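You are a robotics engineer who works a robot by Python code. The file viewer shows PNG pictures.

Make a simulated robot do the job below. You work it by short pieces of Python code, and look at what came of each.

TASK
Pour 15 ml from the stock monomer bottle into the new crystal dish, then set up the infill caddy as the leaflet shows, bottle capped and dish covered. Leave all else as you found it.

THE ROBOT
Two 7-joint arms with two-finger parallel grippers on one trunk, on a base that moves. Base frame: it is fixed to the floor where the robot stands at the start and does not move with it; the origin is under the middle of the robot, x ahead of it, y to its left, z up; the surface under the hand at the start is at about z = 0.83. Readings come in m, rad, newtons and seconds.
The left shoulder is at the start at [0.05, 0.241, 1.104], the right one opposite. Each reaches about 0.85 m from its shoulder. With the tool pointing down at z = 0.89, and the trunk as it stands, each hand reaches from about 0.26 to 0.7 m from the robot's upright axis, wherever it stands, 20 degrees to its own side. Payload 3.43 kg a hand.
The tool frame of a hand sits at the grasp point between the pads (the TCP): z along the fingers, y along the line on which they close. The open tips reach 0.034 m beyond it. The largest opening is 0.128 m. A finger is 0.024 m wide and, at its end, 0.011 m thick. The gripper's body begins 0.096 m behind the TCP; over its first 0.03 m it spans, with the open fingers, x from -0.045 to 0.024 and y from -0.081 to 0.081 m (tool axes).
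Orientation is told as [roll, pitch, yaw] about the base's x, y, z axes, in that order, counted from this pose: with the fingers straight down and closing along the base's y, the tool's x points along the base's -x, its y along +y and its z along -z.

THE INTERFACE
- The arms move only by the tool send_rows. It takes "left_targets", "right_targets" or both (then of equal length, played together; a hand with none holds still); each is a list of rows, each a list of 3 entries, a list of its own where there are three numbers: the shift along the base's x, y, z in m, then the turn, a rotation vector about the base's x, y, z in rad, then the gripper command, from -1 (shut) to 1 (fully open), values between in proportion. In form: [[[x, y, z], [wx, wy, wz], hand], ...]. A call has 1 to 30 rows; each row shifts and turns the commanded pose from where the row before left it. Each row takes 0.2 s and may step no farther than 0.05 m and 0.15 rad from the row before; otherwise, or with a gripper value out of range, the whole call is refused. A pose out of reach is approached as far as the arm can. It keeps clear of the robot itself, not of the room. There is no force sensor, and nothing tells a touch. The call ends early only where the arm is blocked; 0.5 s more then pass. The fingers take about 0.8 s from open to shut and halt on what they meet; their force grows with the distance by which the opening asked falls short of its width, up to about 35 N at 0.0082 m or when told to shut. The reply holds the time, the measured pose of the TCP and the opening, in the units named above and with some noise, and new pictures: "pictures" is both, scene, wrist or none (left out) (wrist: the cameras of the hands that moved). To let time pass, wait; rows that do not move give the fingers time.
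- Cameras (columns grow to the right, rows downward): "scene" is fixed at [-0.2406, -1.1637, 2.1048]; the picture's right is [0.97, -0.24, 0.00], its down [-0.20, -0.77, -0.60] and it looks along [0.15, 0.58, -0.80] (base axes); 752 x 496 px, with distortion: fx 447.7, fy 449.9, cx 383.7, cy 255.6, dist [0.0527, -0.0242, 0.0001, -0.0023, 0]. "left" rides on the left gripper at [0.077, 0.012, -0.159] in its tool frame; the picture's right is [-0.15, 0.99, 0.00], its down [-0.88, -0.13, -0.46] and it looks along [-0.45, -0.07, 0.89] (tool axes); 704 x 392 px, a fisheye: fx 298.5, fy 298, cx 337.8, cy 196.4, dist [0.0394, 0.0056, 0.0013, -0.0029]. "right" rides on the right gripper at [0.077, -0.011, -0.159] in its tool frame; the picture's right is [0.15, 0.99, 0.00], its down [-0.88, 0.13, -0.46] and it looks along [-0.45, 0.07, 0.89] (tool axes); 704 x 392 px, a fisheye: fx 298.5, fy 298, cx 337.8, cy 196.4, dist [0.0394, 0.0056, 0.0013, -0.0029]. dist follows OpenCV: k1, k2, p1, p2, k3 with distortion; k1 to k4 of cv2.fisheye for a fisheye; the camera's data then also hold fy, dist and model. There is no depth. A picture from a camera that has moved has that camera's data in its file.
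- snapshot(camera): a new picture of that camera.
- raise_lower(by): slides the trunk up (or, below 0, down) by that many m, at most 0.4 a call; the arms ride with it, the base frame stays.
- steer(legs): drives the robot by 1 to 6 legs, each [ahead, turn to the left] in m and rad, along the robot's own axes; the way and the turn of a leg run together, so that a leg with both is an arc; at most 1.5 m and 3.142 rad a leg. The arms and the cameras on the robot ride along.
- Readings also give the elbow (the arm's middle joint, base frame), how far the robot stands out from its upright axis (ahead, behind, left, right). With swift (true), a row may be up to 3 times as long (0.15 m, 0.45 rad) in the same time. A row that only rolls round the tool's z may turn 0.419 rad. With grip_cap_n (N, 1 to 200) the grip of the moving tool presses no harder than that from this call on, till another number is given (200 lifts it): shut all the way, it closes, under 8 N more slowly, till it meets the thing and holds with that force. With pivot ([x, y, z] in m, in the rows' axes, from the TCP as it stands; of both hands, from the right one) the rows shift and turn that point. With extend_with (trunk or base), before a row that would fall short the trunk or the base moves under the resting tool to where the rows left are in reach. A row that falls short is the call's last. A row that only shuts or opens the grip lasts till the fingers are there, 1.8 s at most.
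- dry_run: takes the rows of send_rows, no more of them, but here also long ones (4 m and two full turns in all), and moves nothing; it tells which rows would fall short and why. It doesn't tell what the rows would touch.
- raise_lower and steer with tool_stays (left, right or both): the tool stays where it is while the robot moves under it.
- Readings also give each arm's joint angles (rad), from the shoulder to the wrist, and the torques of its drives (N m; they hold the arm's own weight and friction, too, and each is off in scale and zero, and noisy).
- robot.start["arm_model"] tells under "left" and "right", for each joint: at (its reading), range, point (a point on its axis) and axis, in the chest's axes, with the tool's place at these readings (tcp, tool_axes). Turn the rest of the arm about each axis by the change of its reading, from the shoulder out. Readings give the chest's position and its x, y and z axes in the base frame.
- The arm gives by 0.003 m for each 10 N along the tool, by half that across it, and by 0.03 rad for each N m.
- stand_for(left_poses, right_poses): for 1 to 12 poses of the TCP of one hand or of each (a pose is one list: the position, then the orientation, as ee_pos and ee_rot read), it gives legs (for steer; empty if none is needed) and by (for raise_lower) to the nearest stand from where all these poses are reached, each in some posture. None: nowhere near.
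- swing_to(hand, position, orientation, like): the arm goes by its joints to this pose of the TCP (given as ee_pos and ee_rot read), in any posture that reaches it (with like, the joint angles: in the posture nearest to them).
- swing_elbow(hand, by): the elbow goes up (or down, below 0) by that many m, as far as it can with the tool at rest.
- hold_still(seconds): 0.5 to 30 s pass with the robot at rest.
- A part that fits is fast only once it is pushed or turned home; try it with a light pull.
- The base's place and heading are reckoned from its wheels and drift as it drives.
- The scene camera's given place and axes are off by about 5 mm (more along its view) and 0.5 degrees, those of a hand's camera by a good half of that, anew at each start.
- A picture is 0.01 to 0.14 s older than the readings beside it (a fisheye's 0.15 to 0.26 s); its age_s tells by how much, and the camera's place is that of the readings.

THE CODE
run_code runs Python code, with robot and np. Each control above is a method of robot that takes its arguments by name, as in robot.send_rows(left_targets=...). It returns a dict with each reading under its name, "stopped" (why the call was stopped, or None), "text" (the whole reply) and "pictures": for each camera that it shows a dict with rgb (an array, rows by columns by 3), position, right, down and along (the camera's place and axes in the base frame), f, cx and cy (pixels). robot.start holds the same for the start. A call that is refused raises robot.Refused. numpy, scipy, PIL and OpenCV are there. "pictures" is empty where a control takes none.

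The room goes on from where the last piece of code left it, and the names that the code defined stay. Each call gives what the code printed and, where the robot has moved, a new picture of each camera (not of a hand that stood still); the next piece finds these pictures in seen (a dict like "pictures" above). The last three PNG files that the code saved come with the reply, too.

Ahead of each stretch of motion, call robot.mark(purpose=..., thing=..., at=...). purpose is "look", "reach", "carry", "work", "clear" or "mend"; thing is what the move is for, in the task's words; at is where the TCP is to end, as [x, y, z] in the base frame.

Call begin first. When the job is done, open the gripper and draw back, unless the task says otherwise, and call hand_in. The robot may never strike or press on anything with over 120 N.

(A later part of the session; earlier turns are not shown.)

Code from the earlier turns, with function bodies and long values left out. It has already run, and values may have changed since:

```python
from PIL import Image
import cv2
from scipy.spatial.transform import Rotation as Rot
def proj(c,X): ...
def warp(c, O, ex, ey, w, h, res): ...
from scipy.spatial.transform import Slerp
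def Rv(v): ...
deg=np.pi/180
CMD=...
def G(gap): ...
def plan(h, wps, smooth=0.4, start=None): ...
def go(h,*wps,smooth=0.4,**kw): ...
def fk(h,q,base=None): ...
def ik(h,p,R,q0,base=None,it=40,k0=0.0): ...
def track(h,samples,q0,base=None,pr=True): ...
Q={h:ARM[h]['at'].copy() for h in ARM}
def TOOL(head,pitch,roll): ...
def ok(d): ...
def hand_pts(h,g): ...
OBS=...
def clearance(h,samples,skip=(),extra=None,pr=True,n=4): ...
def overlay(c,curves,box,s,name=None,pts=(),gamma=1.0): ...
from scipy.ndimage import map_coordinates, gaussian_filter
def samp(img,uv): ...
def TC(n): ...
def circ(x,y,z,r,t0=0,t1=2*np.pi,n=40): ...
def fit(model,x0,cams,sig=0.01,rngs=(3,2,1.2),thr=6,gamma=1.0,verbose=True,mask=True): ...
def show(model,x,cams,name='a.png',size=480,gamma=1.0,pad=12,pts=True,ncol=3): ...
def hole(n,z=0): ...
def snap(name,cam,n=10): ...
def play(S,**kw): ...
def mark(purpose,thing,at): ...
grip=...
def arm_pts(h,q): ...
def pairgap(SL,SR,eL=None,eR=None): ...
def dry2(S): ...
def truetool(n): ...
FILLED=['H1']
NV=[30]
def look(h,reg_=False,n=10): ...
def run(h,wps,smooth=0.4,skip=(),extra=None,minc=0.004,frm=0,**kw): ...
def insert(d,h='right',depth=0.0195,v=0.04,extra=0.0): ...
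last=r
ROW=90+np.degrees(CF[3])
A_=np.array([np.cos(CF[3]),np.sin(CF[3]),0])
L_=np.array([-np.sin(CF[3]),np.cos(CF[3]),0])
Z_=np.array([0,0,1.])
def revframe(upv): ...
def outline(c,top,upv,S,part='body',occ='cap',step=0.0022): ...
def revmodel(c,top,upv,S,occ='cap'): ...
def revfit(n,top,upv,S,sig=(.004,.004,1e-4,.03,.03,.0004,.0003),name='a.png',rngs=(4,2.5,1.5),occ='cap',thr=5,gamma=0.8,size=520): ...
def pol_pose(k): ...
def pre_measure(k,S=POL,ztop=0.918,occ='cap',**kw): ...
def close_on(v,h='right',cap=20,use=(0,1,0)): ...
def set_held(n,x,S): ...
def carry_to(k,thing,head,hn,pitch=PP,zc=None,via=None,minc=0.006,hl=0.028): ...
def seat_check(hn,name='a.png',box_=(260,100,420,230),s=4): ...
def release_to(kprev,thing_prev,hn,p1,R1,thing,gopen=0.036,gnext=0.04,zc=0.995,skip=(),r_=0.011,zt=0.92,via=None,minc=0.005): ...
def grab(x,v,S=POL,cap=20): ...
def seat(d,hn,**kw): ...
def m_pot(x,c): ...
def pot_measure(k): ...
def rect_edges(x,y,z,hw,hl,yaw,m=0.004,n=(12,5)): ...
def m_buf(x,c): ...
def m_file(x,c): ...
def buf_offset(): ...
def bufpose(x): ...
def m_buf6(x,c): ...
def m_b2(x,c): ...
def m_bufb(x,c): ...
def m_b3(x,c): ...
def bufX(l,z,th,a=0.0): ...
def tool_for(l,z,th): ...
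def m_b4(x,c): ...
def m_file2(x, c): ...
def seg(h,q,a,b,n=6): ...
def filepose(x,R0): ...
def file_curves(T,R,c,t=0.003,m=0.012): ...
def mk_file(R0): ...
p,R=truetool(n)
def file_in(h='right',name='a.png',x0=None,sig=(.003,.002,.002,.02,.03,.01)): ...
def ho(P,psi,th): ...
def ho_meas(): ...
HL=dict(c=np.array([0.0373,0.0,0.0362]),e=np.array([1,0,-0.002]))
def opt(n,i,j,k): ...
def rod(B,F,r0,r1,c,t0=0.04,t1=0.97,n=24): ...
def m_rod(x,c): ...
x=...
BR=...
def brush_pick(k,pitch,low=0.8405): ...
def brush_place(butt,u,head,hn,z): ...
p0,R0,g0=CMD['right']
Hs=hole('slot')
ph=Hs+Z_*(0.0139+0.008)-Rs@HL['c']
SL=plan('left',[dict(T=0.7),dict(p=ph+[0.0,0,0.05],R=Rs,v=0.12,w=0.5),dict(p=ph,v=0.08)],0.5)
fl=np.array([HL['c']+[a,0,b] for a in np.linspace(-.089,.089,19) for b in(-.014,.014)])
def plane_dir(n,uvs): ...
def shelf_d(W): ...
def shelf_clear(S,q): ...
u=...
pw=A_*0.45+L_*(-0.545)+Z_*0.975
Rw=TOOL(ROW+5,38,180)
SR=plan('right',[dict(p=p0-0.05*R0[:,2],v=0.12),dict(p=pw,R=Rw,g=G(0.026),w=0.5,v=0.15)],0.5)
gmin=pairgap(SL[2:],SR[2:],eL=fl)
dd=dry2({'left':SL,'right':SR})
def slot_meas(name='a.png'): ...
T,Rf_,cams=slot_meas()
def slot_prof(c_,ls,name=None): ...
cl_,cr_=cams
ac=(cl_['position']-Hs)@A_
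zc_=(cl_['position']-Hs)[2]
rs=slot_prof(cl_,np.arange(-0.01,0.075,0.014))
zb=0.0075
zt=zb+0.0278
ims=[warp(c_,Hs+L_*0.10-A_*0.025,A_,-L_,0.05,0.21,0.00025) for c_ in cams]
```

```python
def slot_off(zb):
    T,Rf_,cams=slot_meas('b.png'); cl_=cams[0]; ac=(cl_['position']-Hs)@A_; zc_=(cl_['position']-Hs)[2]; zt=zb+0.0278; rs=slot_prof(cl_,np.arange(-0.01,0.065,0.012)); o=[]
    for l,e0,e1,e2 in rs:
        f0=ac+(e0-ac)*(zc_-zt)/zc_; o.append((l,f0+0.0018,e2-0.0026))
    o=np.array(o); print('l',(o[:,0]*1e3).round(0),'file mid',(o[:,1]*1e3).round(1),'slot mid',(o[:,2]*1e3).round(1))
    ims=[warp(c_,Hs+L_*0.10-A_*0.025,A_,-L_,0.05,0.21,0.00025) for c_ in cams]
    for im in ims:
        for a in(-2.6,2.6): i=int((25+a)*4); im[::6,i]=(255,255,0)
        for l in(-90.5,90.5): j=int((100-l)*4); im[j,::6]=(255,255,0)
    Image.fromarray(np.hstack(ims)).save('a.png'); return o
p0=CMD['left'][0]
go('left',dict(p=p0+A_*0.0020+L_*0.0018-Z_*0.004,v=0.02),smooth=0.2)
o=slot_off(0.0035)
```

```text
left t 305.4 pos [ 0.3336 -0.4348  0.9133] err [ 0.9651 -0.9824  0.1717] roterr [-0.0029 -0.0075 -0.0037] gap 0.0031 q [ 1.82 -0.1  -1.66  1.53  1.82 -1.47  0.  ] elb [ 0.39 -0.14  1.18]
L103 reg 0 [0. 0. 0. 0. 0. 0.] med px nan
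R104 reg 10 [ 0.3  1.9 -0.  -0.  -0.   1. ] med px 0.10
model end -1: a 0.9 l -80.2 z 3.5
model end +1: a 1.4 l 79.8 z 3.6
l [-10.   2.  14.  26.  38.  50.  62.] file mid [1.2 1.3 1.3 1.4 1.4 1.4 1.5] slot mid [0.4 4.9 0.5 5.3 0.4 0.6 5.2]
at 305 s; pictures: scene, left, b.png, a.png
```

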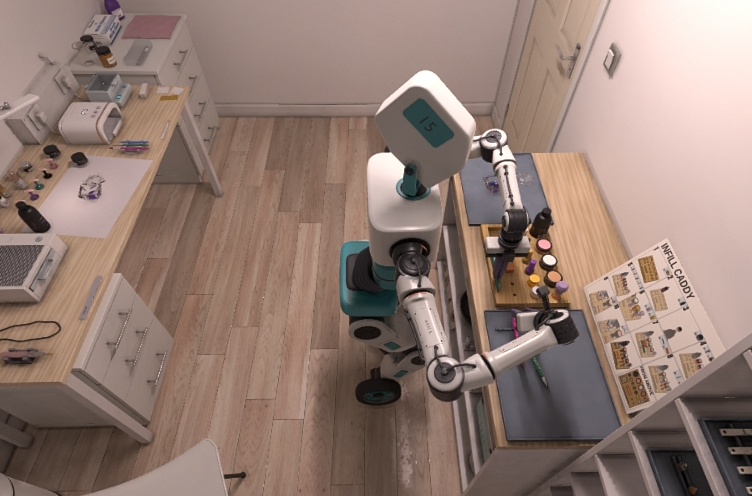

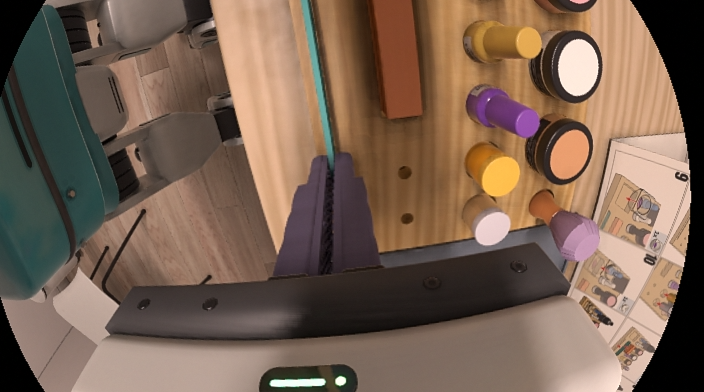

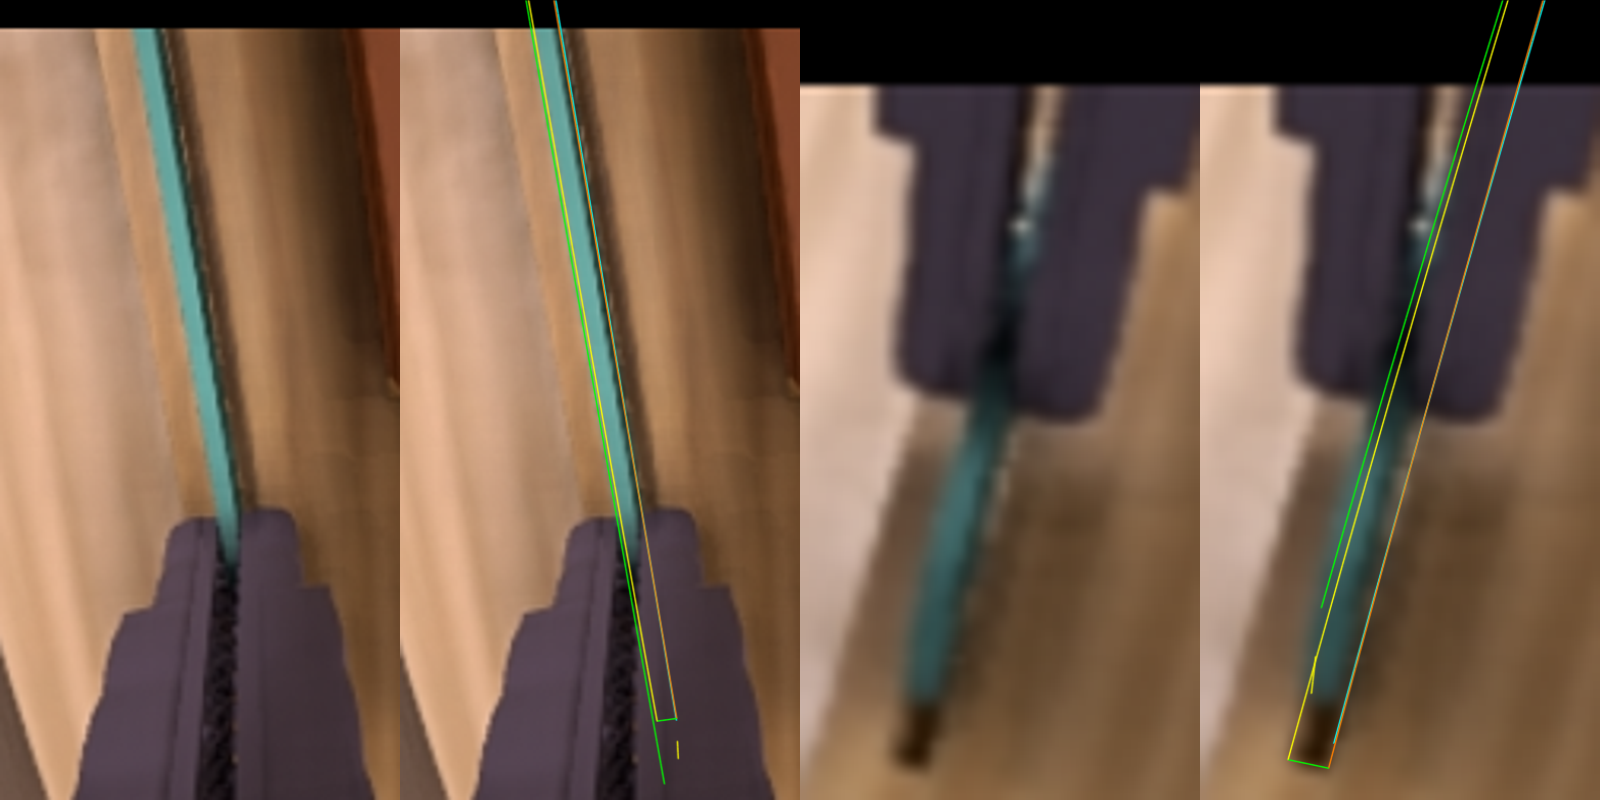

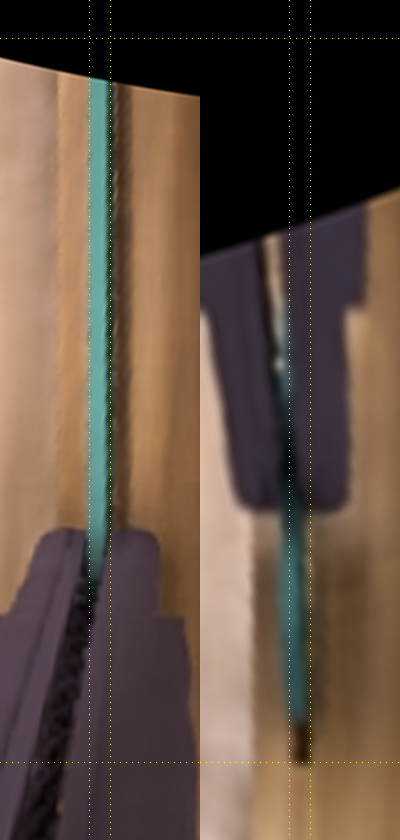

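```python
def front_edge(c_):
    aa=np.arange(-0.022,-0.008,0.0001); out=[]
    for l in np.arange(-0.03,0.07,0.02):
        X=Hs+L_*np.linspace(l-0.008,l+0.008,17)[:,None,None]+A_*aa[None,:,None]; uv=proj(c_,X.reshape(-1,3)).reshape(17,-1,2)
        pr=samp(c_['rgb'][...,2].astype(float),uv).mean(0); g=np.gradient(gaussian_filter(pr,2)); out.append(aa[5+g[5:-5].argmin()])
    return np.array(out)*1e3
def m_h(x,c_): return [circ(x[0],x[1],Hs[2],x[2])]
for n_ in ('L101','L103'):
    c_=TC(n_); hs=[fit(m_h,[*hole(k)[:2],0.0052],[c_],sig=[.003,.003,.0003],rngs=(4,2,1.2),verbose=False) for k in('b1','b2')]
    print(n_,front_edge(c_).round(1),[(round((np.r_[h_[:2],0]-hole(k))@A_*1e3,2),round((np.r_[h_[:2],0]-hole(k))@L_*1e3,2),round(h_[2]*1e3,2)) for h_,k in zip(hs,('b1','b2'))])
def teal_end(n_):
    c_=TC(n_); aa=np.arange(-0.012,0.008,0.0001); out=[]
    for l in (-0.078,-0.074,-0.070,-0.088):
        X=Hs+L_*np.linspace(l-0.001,l+0.001,5)[:,None,None]+A_*aa[None,:,None]; uv=proj(c_,X.reshape(-1,3)).reshape(5,-1,2); pr=np.stack([samp(c_['rgb'][...,k].astype(float),uv) for k in range(3)],-1).mean(0)
        w=np.clip(pr[:,1]-pr[:,0]+10,0,None) if l>-0.085 else np.clip(np.median(pr[:,0])*0.8-pr[:,0],0,None); out.append((w@aa/w.sum()*1e3).round(2))
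    return out
print(teal_end('R102'),teal_end('R104'))
```

```text
L101 [-12.5 -12.5 -12.8 -10.7 -10.9] [(np.float64(0.23), np.float64(-0.26), np.float64(5.52)), (np.float64(0.21), np.float64(-0.31), np.float64(5.55))]
L103 [-11.1 -11.   -9.4 -11.4  -9.2] [(np.float64(1.44), np.float64(-0.86), np.float64(5.57)), (np.float64(1.28), np.float64(-0.8), np.float64(5.45))]
[np.float64(-2.77), np.float64(-3.26), np.float64(-3.62), np.float64(0.59)] [np.float64(-0.58), np.float64(-0.91), np.float64(-1.27), np.float64(0.54)]
at 305 s; pictures: none, as the robot has not moved
```

```python
p0=CMD['left'][0]; t0=np.array(last['left_joint torques']); z0=last['left_ee_pos'][2]
go('left',dict(p=p0-Z_*0.006-A_*0.0002,v=0.015),dict(p=p0-Z_*0.0175-A_*0.0002,v=0.03),smooth=0.2)
print('dz',last['left_ee_pos'][2]-z0,(np.array(last['left_joint torques'])-t0).round(1))
T,Rf_,cams=slot_meas('b.png')
```

```text
left t 306.7 pos [ 0.3331 -0.4351  0.8945] err [ 0.6595 -1.3295 -1.1283] roterr [-0.0012 -0.0049 -0.0037] gap 0.0031 q [ 1.79 -0.11 -1.68  1.54  1.79 -1.44  0.01] elb [ 0.39 -0.14  1.16]
dz -0.01880000000000004 [ 0.2  0.1 -0.   0.4  0.   0.  -0. ]
L105 reg 0 [0. 0. 0. 0. 0. 0.] med px nan
R106 reg 9 [ 0.7  1.5  0.   0.  -0.   0.3] med px 0.09
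model end -1: a 1.0 l -79.6 z -15.8
model end +1: a 1.7 l 80.4 z -15.7
at 307 s; pictures: scene, left, b.png
```

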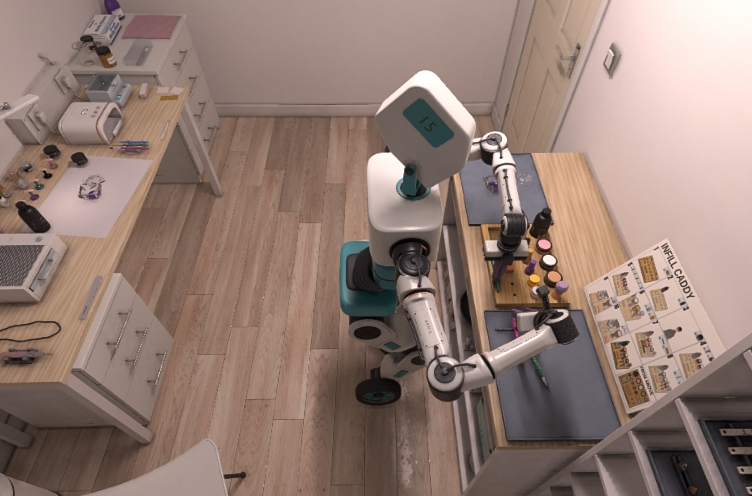

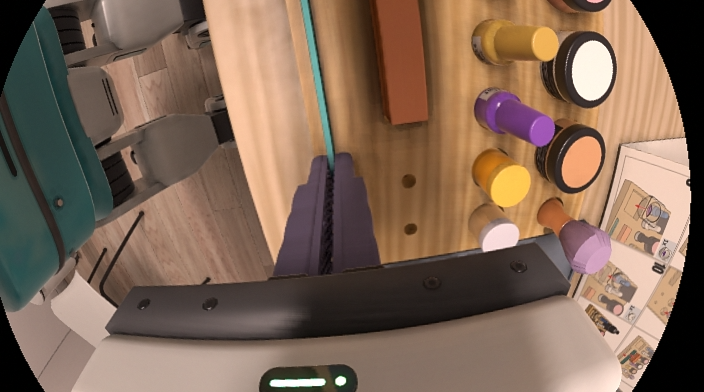

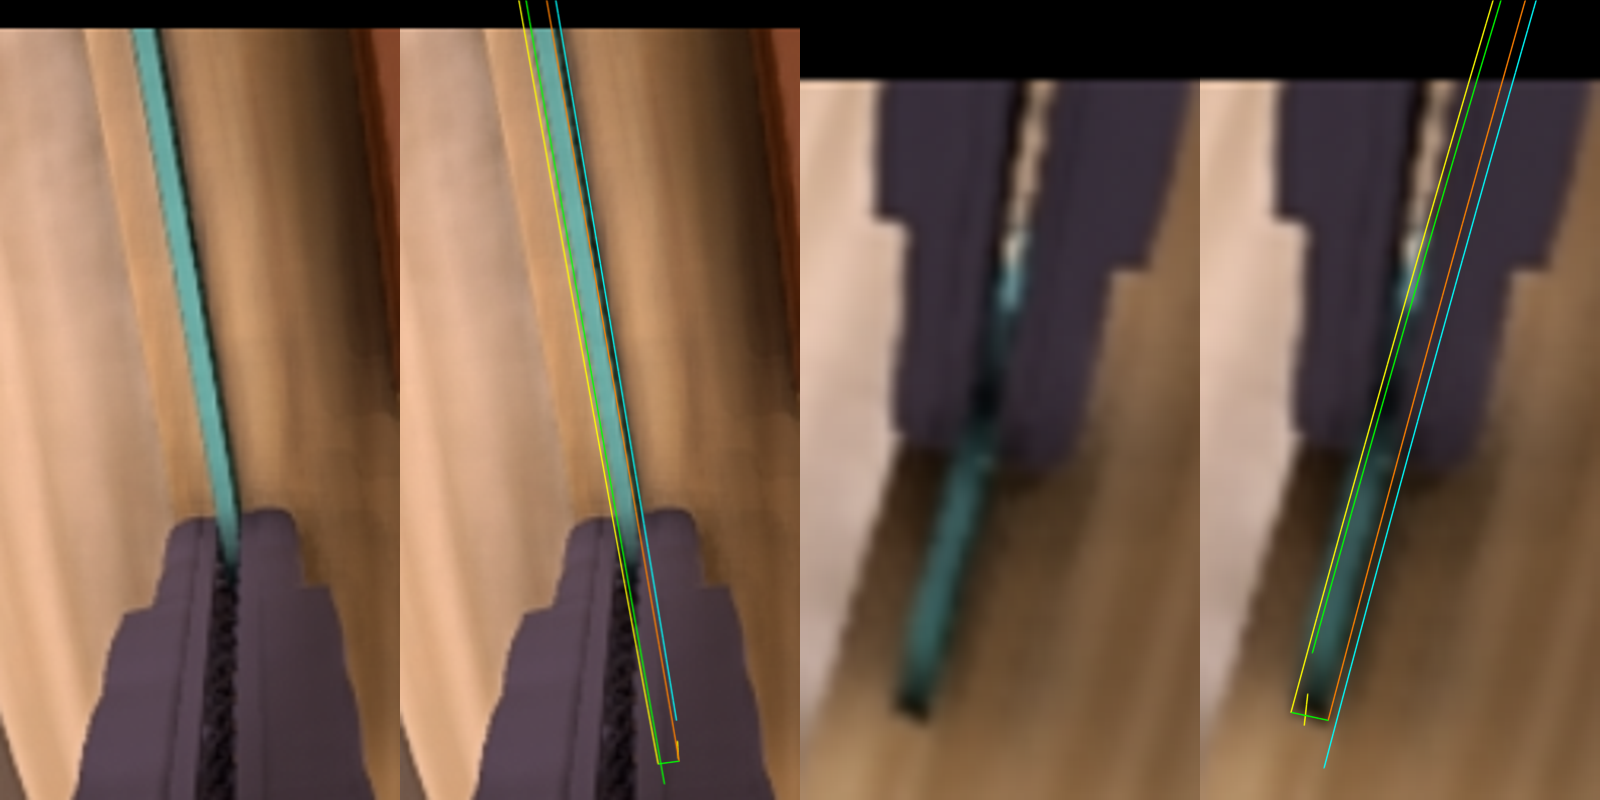

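```python
FILLED.append('slot')
for i,l in enumerate(np.linspace(-0.085,0.085,12)): OBS['file%d'%i]=(*(Hs+L_*l)[:2],0.006,0.868)
OBS['rest2']=(0.345,-0.704,0.012,0.852); 
pl0,Rl0,_=CMD['left']; Rdw=TOOL(2,14,180); pdw=np.array([0.505,-0.014,1.0])
mark('clear','file',pl0+[0,0,0.06])
SL=plan('left',[dict(p=pl0+[0,0,0.075],v=0.15),dict(p=[0.40,-0.22,1.0],R=TOOL(40,6,180),g=G(0.06)),dict(p=pdw,R=Rdw,g=G(0.09))],0.5,start=[pl0,Rl0,G(0.018)])
pg,Rg,btg,ug=brush_pick('g',32,low=0.8400); pg=pg+[0,0.001,0.001]
SR=plan('right',[dict(p=pg+[0,0,0.045],R=Rg,v=0.15),dict(p=pg,v=0.07)],0.5)
clearance('left',SL[2:]); clearance('right',SR); print('shelf',shelf_clear(SR,Q['right'])); track('left',SL,Q['left']); pairgap(SL,SR)
grip('left',G(0.018)); dd=dry2({'left':SL,'right':SR}); assert ok(dd)
mark('reach','green brush',pg); play({'left':SL,'right':SR})
nl=look('left',True); nr=look('right',True); print(nl,nr)
def chroma(c,k):
    f=c['rgb'].astype(float); s=f.sum(-1)+30
    ch=(f[...,1]-0.5*(f[...,0]+f[...,2]))/s if k=='g' else (0.7*f[...,0]+0.3*f[...,2]-f[...,1])/s
    if k=='p': ch=ch-np.clip(f[...,1]-f[...,2],0,None)/s*1.0
    d=dict(c); d['rgb']=np.repeat(np.clip(60+ch*600,0,255)[...,None],3,-1); return d
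b=BR['g']; cams=[chroma(TC(n_),'g') for n_ in [nr,'R50','R62','R89','R44']]
x=fit(m_rod,np.r_[b['B'],b['F'],0.0044,0.0044],cams,sig=[.002,.0005,.002]*2+[.001,.001],rngs=(4,3,2,1.2)); _=show(m_rod,x,cams,'a.png',size=400)
p,R=truetool(nr); u=(x[:3]-x[3:6])/np.linalg.norm(x[:3]-x[3:6]); gp=x[:3]-u*b['s']; print('grip pt in tool',(R.T@(gp-p)*1000).round(1),'u',(R.T@u).round(3),'planned',(btg-ug*b['s'])*1000,ug)
```

```text
left clear: file4 0.042@0, file3 0.042@0, file2 0.042@0, file5 0.043@0
right clear: desk 0.008@10, rest2 0.009@10, wsmall 0.129@0, file0 0.149@0
shelf 0.03732612795836046
left err 0.0000 margin 0.30 minelbz 1.16 q [ 2.06  1.19 -1.71  1.98  1.65 -1.66 -2.12] elbow [0.28 0.22 1.16]
hand-hand 0.136@0 arm 0.166@0
left t 307.5 pos [ 0.333  -0.4351  0.8945] err [ 0.5595 -1.3295 -1.1283] roterr [-0.0012 -0.0049 -0.0037] gap 0.0183 q [ 1.79 -0.11 -1.68  1.54  1.79 -1.44  0.01] elb [ 0.39 -0.14  1.16]
16 every row is in reach
left t 311.5 pos [ 0.5043 -0.0145  0.9986] err [-0.7 -0.5 -1.4] roterr [-0.008   0.0061 -0.0042] gap 0.0934 q [ 1.84  1.2  -1.47  1.99  1.61 -1.73 -2.12] elb [0.28 0.22 1.14]
right t 311.5 pos [ 0.332  -0.7541  0.8753] err [-0.3866 -0.3834 -0.8927] roterr [0.0045 0.001  0.001 ] gap 0.0266 q [ 1.44  1.3  -1.49  1.32 -1.04  1.64 -1.78] elb [ 0.05 -0.81  1.09]
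L107 reg 27 [-2.9 -0.6 -0.3  0.2 -0.1 -0.4] med px 0.10
R108 reg 0 [0. 0. 0. 0. 0. 0.] med px nan
L107 R108
fit [ 0.3297 -0.6657  0.8567  0.3336 -0.7807  0.8458  0.0045  0.0044] +- [0.1 0.5 0.3 0.1 0.5 0.3 0.1 0.1] n [47, 45, 36, 41, 22] med px 0.22
Traceback (most recent call last):
  File "code171", line 19, in <module>
    x=fit(m_rod,np.r_[b['B'],b['F'],0.0044,0.0044],cams,sig=[.002,.0005,.002]*2+[.001,.001],rngs=(4,3,2,1.2)); _=show(m_rod,x,cams,'a.png',size=400)
                                                                                                                 ~~~~^^^^^^^^^^^^^^^^^^^^^^^^^^^^^^^
  File "code19", line 46, in show
    im=overlay(c,cur,b,size/(2*hw),gamma=gamma,pts=fit.E[j][1] if pts and hasattr(fit,'E') and len(fit.E)==len(cams) else ()); ims.append(cv2.resize(im,(size,size)))
  File "code17", line 7, in overlay
    im=np.array(Image.fromarray(rgb).crop(box).resize((int((box[2]-box[0])*s),int((box[3]-box[1])*s)),Image.BICUBIC))
                ~~~~~~~~~~~~~~~^^^^^
TypeError: Cannot handle this data type: (1, 1, 3), <f8
at 312 s; pictures: scene, right, left
```

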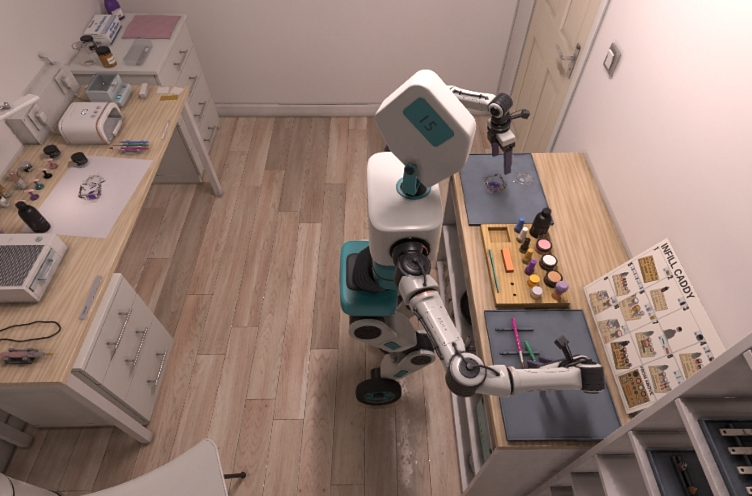

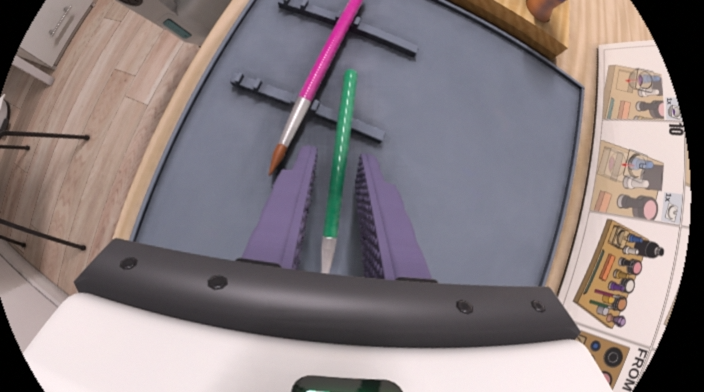

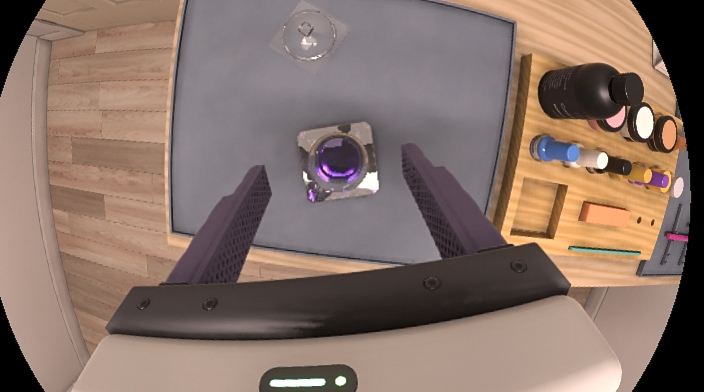

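```python
_chroma=chroma
def chroma(c,k):
    d=_chroma(c,k); d['rgb']=d['rgb'].round().astype(np.uint8); return d
cams=[chroma(TC(n_),'g') for n_ in [nr,'R50','R62','R89','R44']]
_=show(m_rod,x,cams,'a.png',size=400)
p,R=truetool(nr); u=(x[:3]-x[3:6])/np.linalg.norm(x[:3]-x[3:6]); gp=x[:3]-u*b['s']; print('grip pt in tool',(R.T@(gp-p)*1000).round(1),'u',(R.T@u).round(3),'planned',(btg-ug*b['s'])*1000,ug)
print('lowest corner z',(p+R@[-0.012,0,0.034])[2],'rod z at grip',gp[2])
```

```text
grip pt in tool [-5.1  1.2 28.1] u [ 0.893 -0.003  0.45 ] planned [-1.4936 -0.     27.4349] [0.8852 0.     0.4652]
lowest corner z 0.8409195014787095 rod z at grip 0.8495515195515017
at 312 s; pictures: a.png
```

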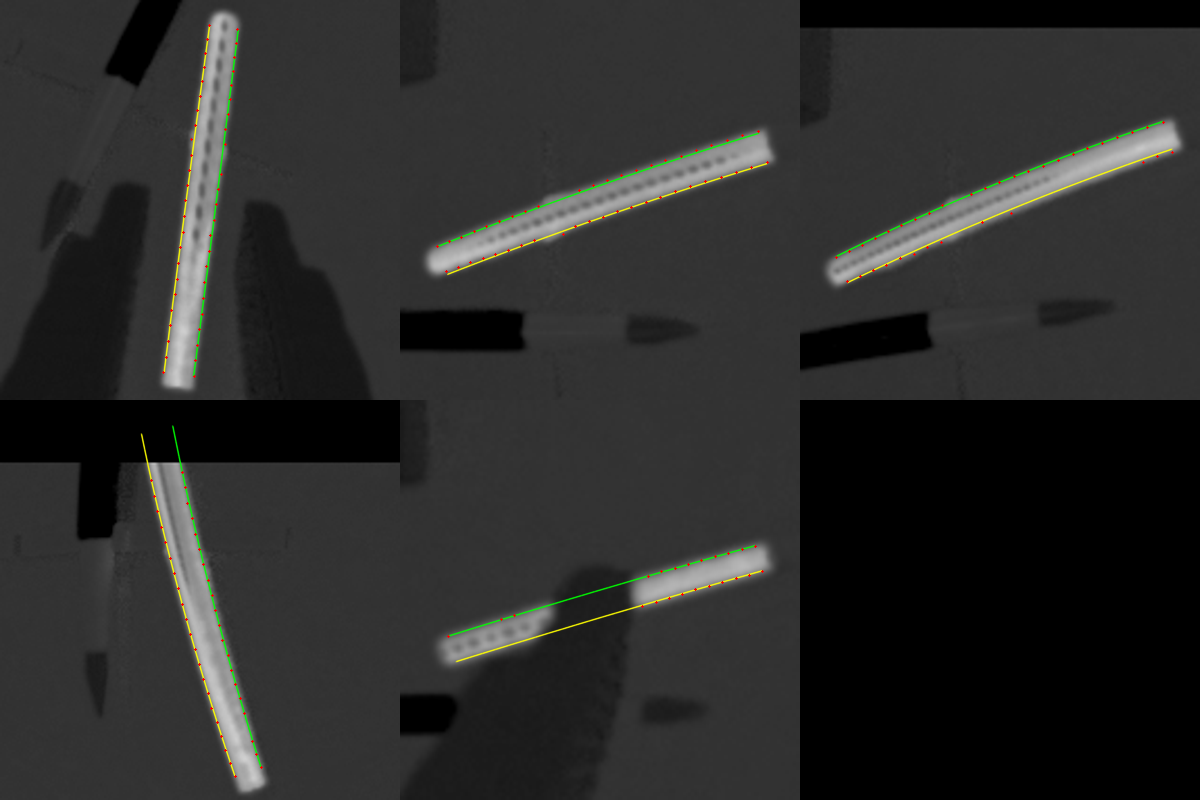

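```python
p0,R0,g0=CMD['right']; pn=p0+R@[0,0.0012,0]-Z_*0.0015
play({'right':[[pn,R0,g0],[pn,R0,-1]]},grip_cap_n=12)
def m_rod2(x,c):
    B=x[:3];F=x[3:6];u=(B-F)/np.linalg.norm(B-F); s=np.cross(u,B-c['position']); s/=np.linalg.norm(s); v=(B-c['position'])/np.linalg.norm(B-c['position']); w=np.cross(v,s); w*=np.sign(w@u); t=np.linspace(-0.9,0.9,7)[:,None]
    return rod(B,F,x[6],x[6],c,t0=0.06)+[B-u*0.004+0.0042*(np.cos(t)*w+np.sin(t)*s)]
nr=look('right'); xg=x.copy(); c=chroma(TC(nr),'g'); p,R=truetool(nr)
x=fit(m_rod2,np.r_[xg[:6],0.0044],[c],sig=[.002,.002,.0005]*2+[.0003],rngs=(4,3,2,1.2)); _=show(m_rod2,x,[c],'a.png',size=600)
u=(x[:3]-x[3:6])/np.linalg.norm(x[:3]-x[3:6]); HBr=dict(B=R.T@(x[:3]-p),u=R.T@u); print(HBr,last['right_finger_gap']); nG0=nr
```

```text
right t 313.4 pos [ 0.3332 -0.7548  0.8761] err [-0.386  -1.1208  1.4097] roterr [ 0.0045  0.001  -0.001 ] gap 0.009 q [ 1.44  1.29 -1.49  1.32 -1.04  1.64 -1.78] elb [ 0.04 -0.81  1.09]
fit [ 0.3293 -0.6681  0.8567  0.3338 -0.7807  0.8458  0.0046] +- [0.1 0.4 0.5 0.4 2.  0.5 0.1] n [31] med px 0.23
{'B': array([ 0.0643, -0.0004,  0.0605]), 'u': array([ 0.8935, -0.0078,  0.449 ])} 0.009
at 313 s; pictures: scene, right, left, a.png
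```

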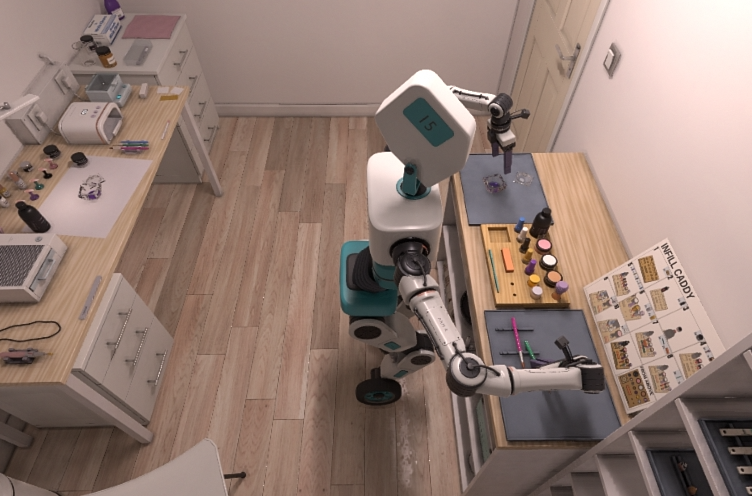

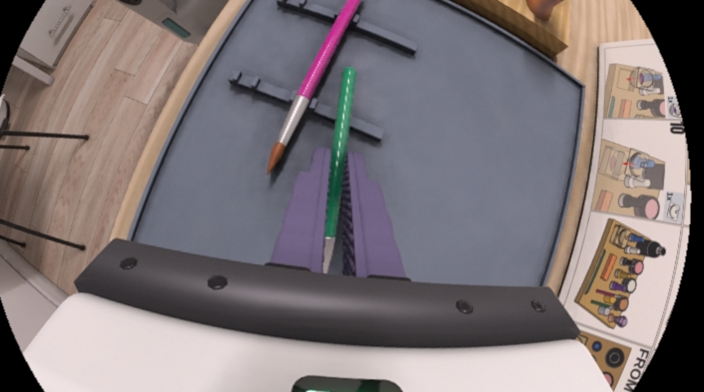

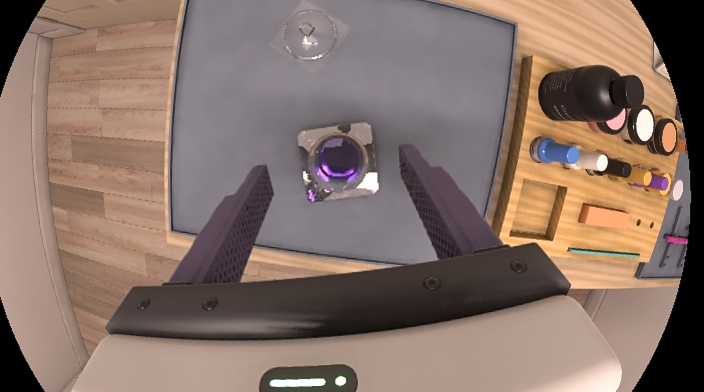

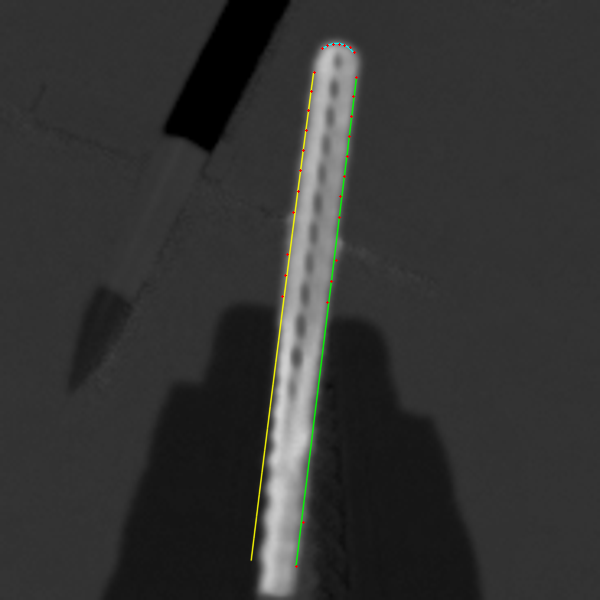

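```python
def rodpts(H,L): return np.array([H['B']-H['u']*t for t in np.linspace(0,L,24)])
def brush_carry(k,thing,head,zh=0.007):
    b=BR[k]; p2,R2=brush_place(HBr['B'],HBr['u'],head,b['hn'],zh); p0,R0,g0=CMD['right']
    W=[dict(p=p0+[0,0.015,0.065],v=0.12),dict(p=p2+[-0.003,-0.012,0.035],R=R2,w=0.55,v=0.18),dict(p=p2,v=0.07)]
    s=plan('right',W,0.5); ex=rodpts(HBr,b['L']); print('shelf',shelf_clear([[a,b_,G(0.009)] for a,b_,_ in s],Q['right'])); track('right',s,Q['right'])
    lo=[((ex@R_.T+p_)[:,2].min(),((p_+R_@HBr['B'])@L_)) for p_,R_,_ in s]; print('rod lowest/l',np.round(lo[::2],3).tolist()); pairgap([CMD['left']],s)
    mark('carry',thing,p2-Z_*(zh+0.02)); run('right',W,0.5,extra=ex,frm=3,skip=('rest2',),minc=0.01)
def brush_meas(k):
    b=BR[k]; nr=look('right',True); nl=look('left',True); snap('S8','scene',10); p,R=truetool(nr); B=p+R@HBr['B']; u=R@HBr['u']; H=hole(b['hn'])
    cams=[chroma(TC(n_),k) for n_ in (nr,nl,'S8')]
    x=fit(m_rod2,np.r_[B,B-u*0.06,0.0046],cams[:1],sig=[.001,.001,.001,.0003,.0003,.0003,.0003],rngs=(3,2,1.2)); print('model: hole-butt',((H-B)*1000).round(1),'lean',u.round(3),'refit moved',((x[:3]-B)*1000).round(1))
    ims=[]
    for n_,hw in((nr,42),(nl,22),('S8',20)):
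        c_=TC(n_); uv=proj(c_,H+Z_*0.012)[0]; bx=(int(uv[0])-hw,int(uv[1])-hw,int(uv[0])+hw,int(uv[1])+hw)
        ims.append(np.vstack([cv2.resize(overlay(c_,cv_,bx,480/(2*hw)),(480,480)) for cv_ in ([],rod(B,B-u*0.1,0.0045,0.0045,c_,t0=0)+[circ(*B,0.0045),circ(*H,0.0053),circ(*hole('b1' if k=='g' else 'b2'),0.0053)])]))
    Image.fromarray(np.hstack(ims)).save('a.png'); return H-B,nr
brush_carry('g','green brush',-62)
d,nr=brush_meas('g')
```

```text
shelf 0.03855929249646023
right err 0.0000 margin 0.16 minelbz 1.09 q [ 2.26 -0.14 -2.2   2.15 -1.55  1.73 -0.24] elbow [ 0.25 -0.49  1.29]
rod lowest/l [[0.847, -0.57], [0.882, -0.562], [0.916, -0.545], [0.906, -0.522], [0.897, -0.502], [0.89, -0.484], [0.886, -0.469], [0.886, -0.454], [0.889, -0.44], [0.896, -0.426], [0.888, -0.414], [0.869, -0.407]]
hand-hand 0.212@23 arm 0.210@22
right clear: desk 0.033@20, file0 0.048@20, wsmall 0.050@18, file1 0.054@20
right t 318.5 pos [ 0.3552 -0.4854  0.9495] err [-0.2291 -1.069  -1.1163] roterr [0.0004 0.0015 0.0055] gap 0.009 q [ 2.22 -0.1  -2.17  2.16 -1.57  1.78 -0.24] elb [ 0.26 -0.5   1.28]
R110 reg 12 [ 1.1 -0.6  2.6 -0.3 -0.   0.6] med px 0.07
L111 reg 31 [-2.3  0.8 -0.7  0.6 -0.2  0.7] med px 0.07
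fit [ 0.3673 -0.5072  0.8674  0.367  -0.5072  0.9273  0.0039] +- [0.5 0.8 0.4 0.2 0.3 0.3 0.1] n [53] med px 0.16
model: hole-butt [ 0.3  0.7 -8.3] lean [-0.  0. -1.] refit moved [ 0.2 -0.1  0.1]
at 319 s; pictures: scene, right, a.png
```

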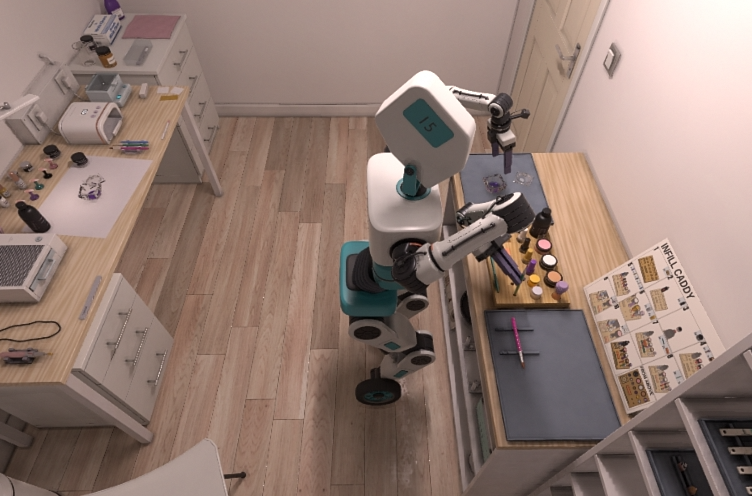

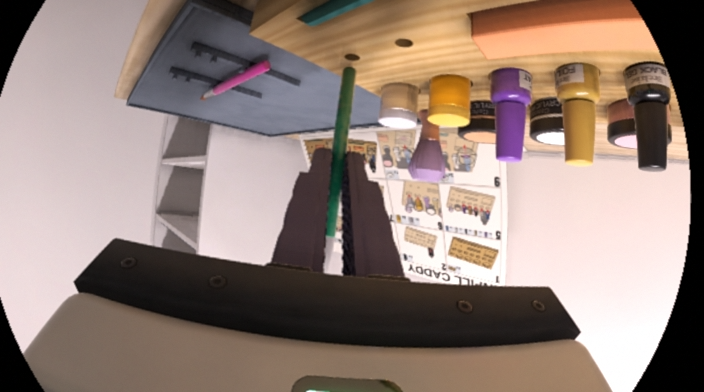

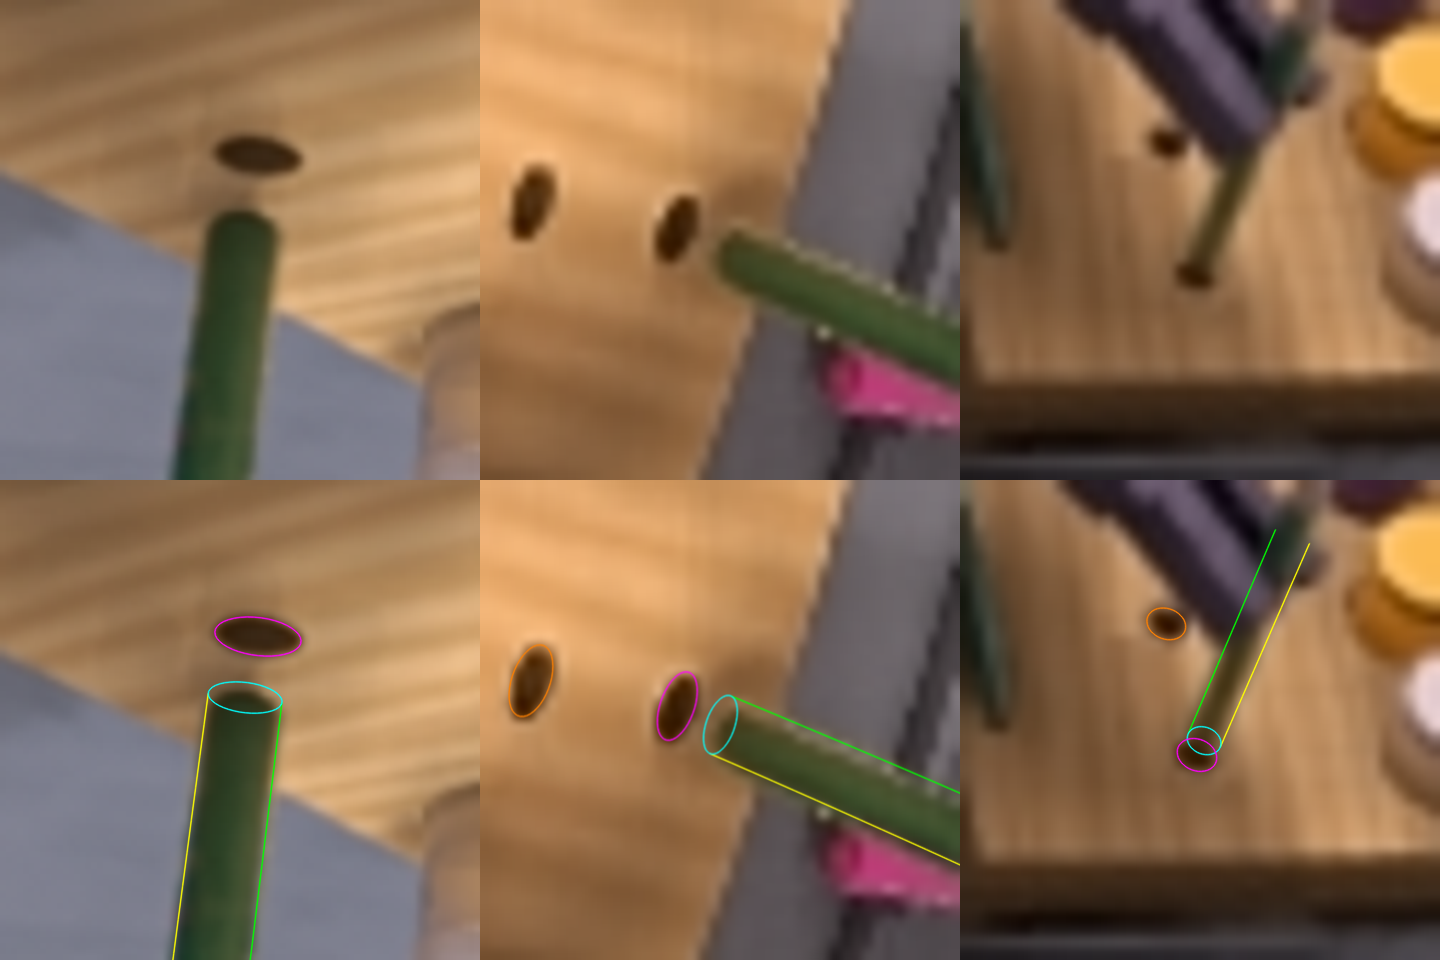

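```python
def brush_fine(k,names):
    b=BR[k]; H=hole(b['hn']); cams=[]; p,R=truetool(names[0]); B=p+R@HBr['B']; u=R@HBr['u']
    for n_ in names:
        c_=TC(n_); hs=[]
        for hn in (['b1','b2'] if k=='g' else ['b1']):
            if n_[0]=='S' and hn==b['hn'] and k=='g': continue
            h_=fit(m_h,[*hole(hn)[:2],0.0053],[c_],sig=[.003,.003,.0002],rngs=(2.5,1.5,1.2),verbose=False,mask=False); hs.append(np.r_[h_[:2],H[2]]-hole(hn))
        off=np.mean(hs,0); c_=dict(chroma(c_,k)); c_['position']=c_['position']-off; cams.append(c_); print(n_,'hole offset',(off*1000).round(1))
    def m(x,c): 
        B_=np.array([x[0],x[1],B[2]]); F_=B_+np.array([x[2],x[3],1.])*0.055; return rod(B_,F_,x[4],x[4],c,t0=0.12,t1=0.9 if c['cam']!='scene' else 0.7)
    x=fit(m,[B[0],B[1],u[0]/u[2],u[1]/u[2],0.0042],cams,sig=[.0015,.0015,.012,.012,.0005],rngs=(3,2,1.2),mask=False); show(m,x,cams,'b.png',size=400)
    d=np.r_[H[:2]-x[:2],H[2]-B[2]]; print('hole-butt',(d*1000).round(1)); return d
d=brush_fine('g',[nr,'L%d'%NV[0],'S8'])
```

```text
R110 hole offset [0.  0.1 0. ]
L111 hole offset [-0.5 -0.3  0. ]
S8 hole offset [ 0.1 -0.2  0. ]
fit [ 0.3667 -0.5062 -0.0031 -0.0046  0.0038] +- [0.2 0.3 5.7 9.2 0.1] n [48, 48, 48] med px 0.21
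hole-butt [ 0.8 -0.3 -8.3]
at 319 s; pictures: b.png
```

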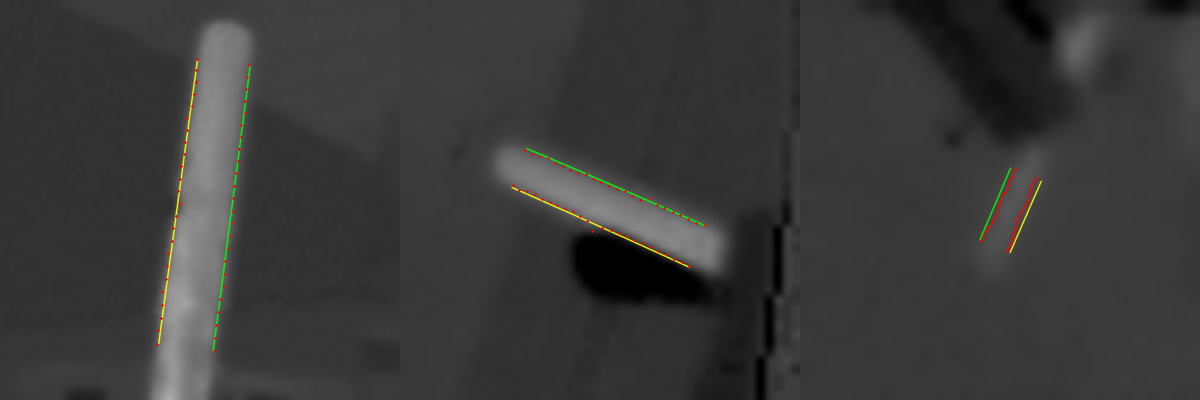

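```python
e=insert(d,depth=0.0205,v=0.03); d2,nr=brush_meas('g'); print(e)
```

```text
right t 320.1 pos [ 0.3559 -0.4838  0.9219] err [-0.2822  0.8121  0.102 ] roterr [0.0002 0.0019 0.0046] gap 0.009 q [ 2.15 -0.14 -2.22  2.14 -1.61  1.77 -0.19] elb [ 0.27 -0.49  1.26]
torque change [-1.2 -0.8 -0.4  0.2  0.  -0.4  0. ]
R112 reg 12 [ 3.4 -2.8  1.8 -0.  -0.1 -0. ] med px 0.09
L113 reg 33 [-2.6  0.7 -0.4  0.7 -0.2  2.6] med px 0.08
fit [ 0.3697 -0.5089  0.8382  0.3698 -0.5089  0.8982  0.0039] +- [0.6 0.9 1.  0.2 0.3 0.3 0.1] n [33] med px 0.11
model: hole-butt [-2.4  2.4 20.9] lean [-0.002  0.001 -1.   ] refit moved [-0.1 -0.1 -0. ]
0.00010195069745588814
at 320 s; pictures: scene, right, a.png
```

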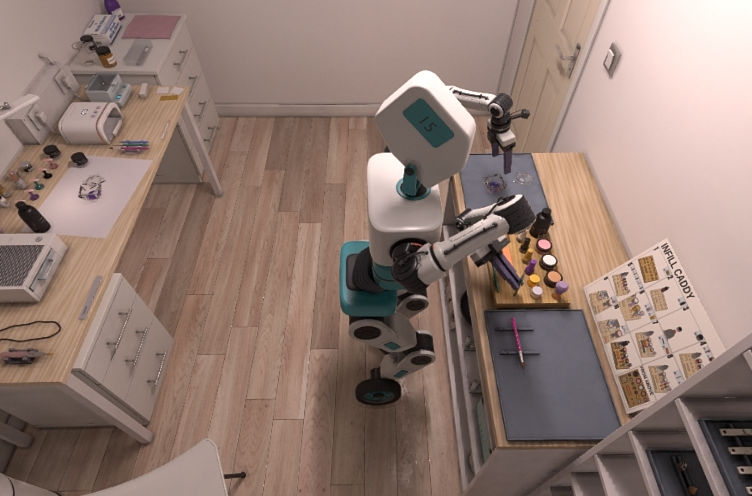

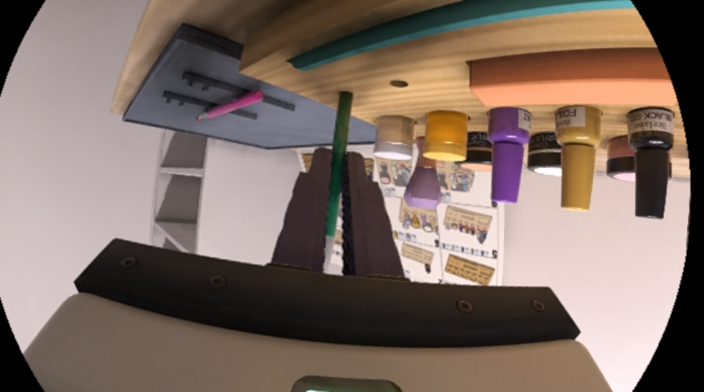

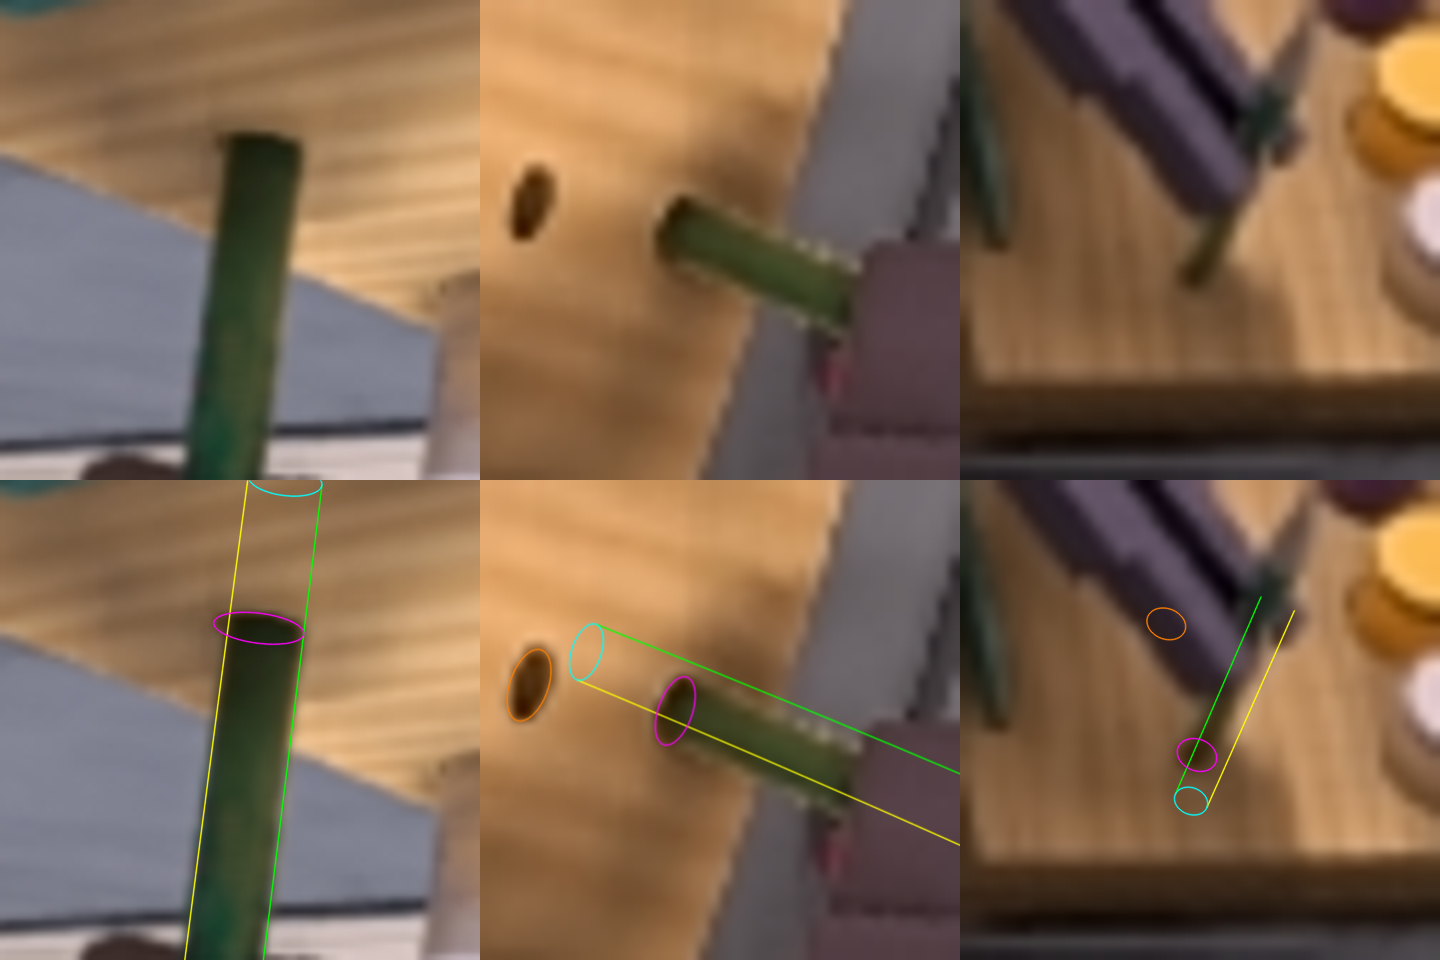

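```python
FILLED.append('b2'); OBS['green']=(*hole('b2')[:2],0.012,1.006); OBS.pop('rest2')
OBS['r1']=(0.32,-0.617,0.008,0.858); OBS['r2']=(0.30,-0.694,0.008,0.858)
b=BR['p']; cams=[chroma(TC(n_),'p') for n_ in ['R108','R50','R62','R46','R102']]
x=fit(m_rod,np.r_[b['B'],b['F'],0.0044,0.0046],cams,sig=[.002,.0005,.002]*2+[.001,.001],rngs=(4,3,2,1.2)); _=show(m_rod,x,cams,'a.png',size=400); b['B']=x[:3]; b['F']=x[3:6]; xp_=x.copy()
pp,Rp_,btp,up_=brush_pick('p',42,low=0.8415); pp=pp+[0,0.0005,0.0005]
p0,R0,g0=CMD['right']
W=[dict(p=p0-0.04*R0[:,2],v=0.1),dict(p=A_*0.405+L_*(-0.42)+Z_*1.0,R=Slerp([0,1],Rot.from_matrix([R0,Rp_]))(0.45).as_matrix(),v=0.2),dict(p=A_*0.43+L_*(-0.565)+Z_*0.965,R=Rp_,v=0.2),dict(p=pp+[0,0,0.035],v=0.18),dict(p=pp,v=0.07)]
s=plan('right',W,0.5,start=[p0,R0,G(0.028)]); clearance('right',s[2:],n=6); track('right',s,Q['right']); print(shelf_clear(s,Q['right']),len(s))
for k_ in range(0,len(s),2): print(k_,round(clearance('right',s[k_:k_+1],pr=False,skip=[o_ for o_ in OBS if o_!='green']),3),end='; ')
```

```text
fit [ 0.329  -0.5802  0.8518  0.3016 -0.692   0.8514  0.0052  0.0053] +- [0.2 0.5 0.7 0.2 0.5 0.6 0.1 0.1] n [33, 41, 44, 37, 44] med px 0.32
right clear: green 0.004@3, desk 0.009@20, r1 0.014@20, r2 0.020@20, file0 0.044@0, file1 0.049@0
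right err 0.0000 margin 0.17 minelbz 1.10 q [ 1.68  1.52 -1.84  1.76 -0.86  1.27 -1.47] elbow [-0.03 -0.81  1.1 ]
0.10910987912611926 23
0 0.002; 2 0.007; 4 0.007; 6 0.007; 8 0.023; 10 0.033; 12 0.051; 14 0.078; 16 0.096; 18 0.056; 20 0.02; 22 0.009;
at 320 s; pictures: a.png
```

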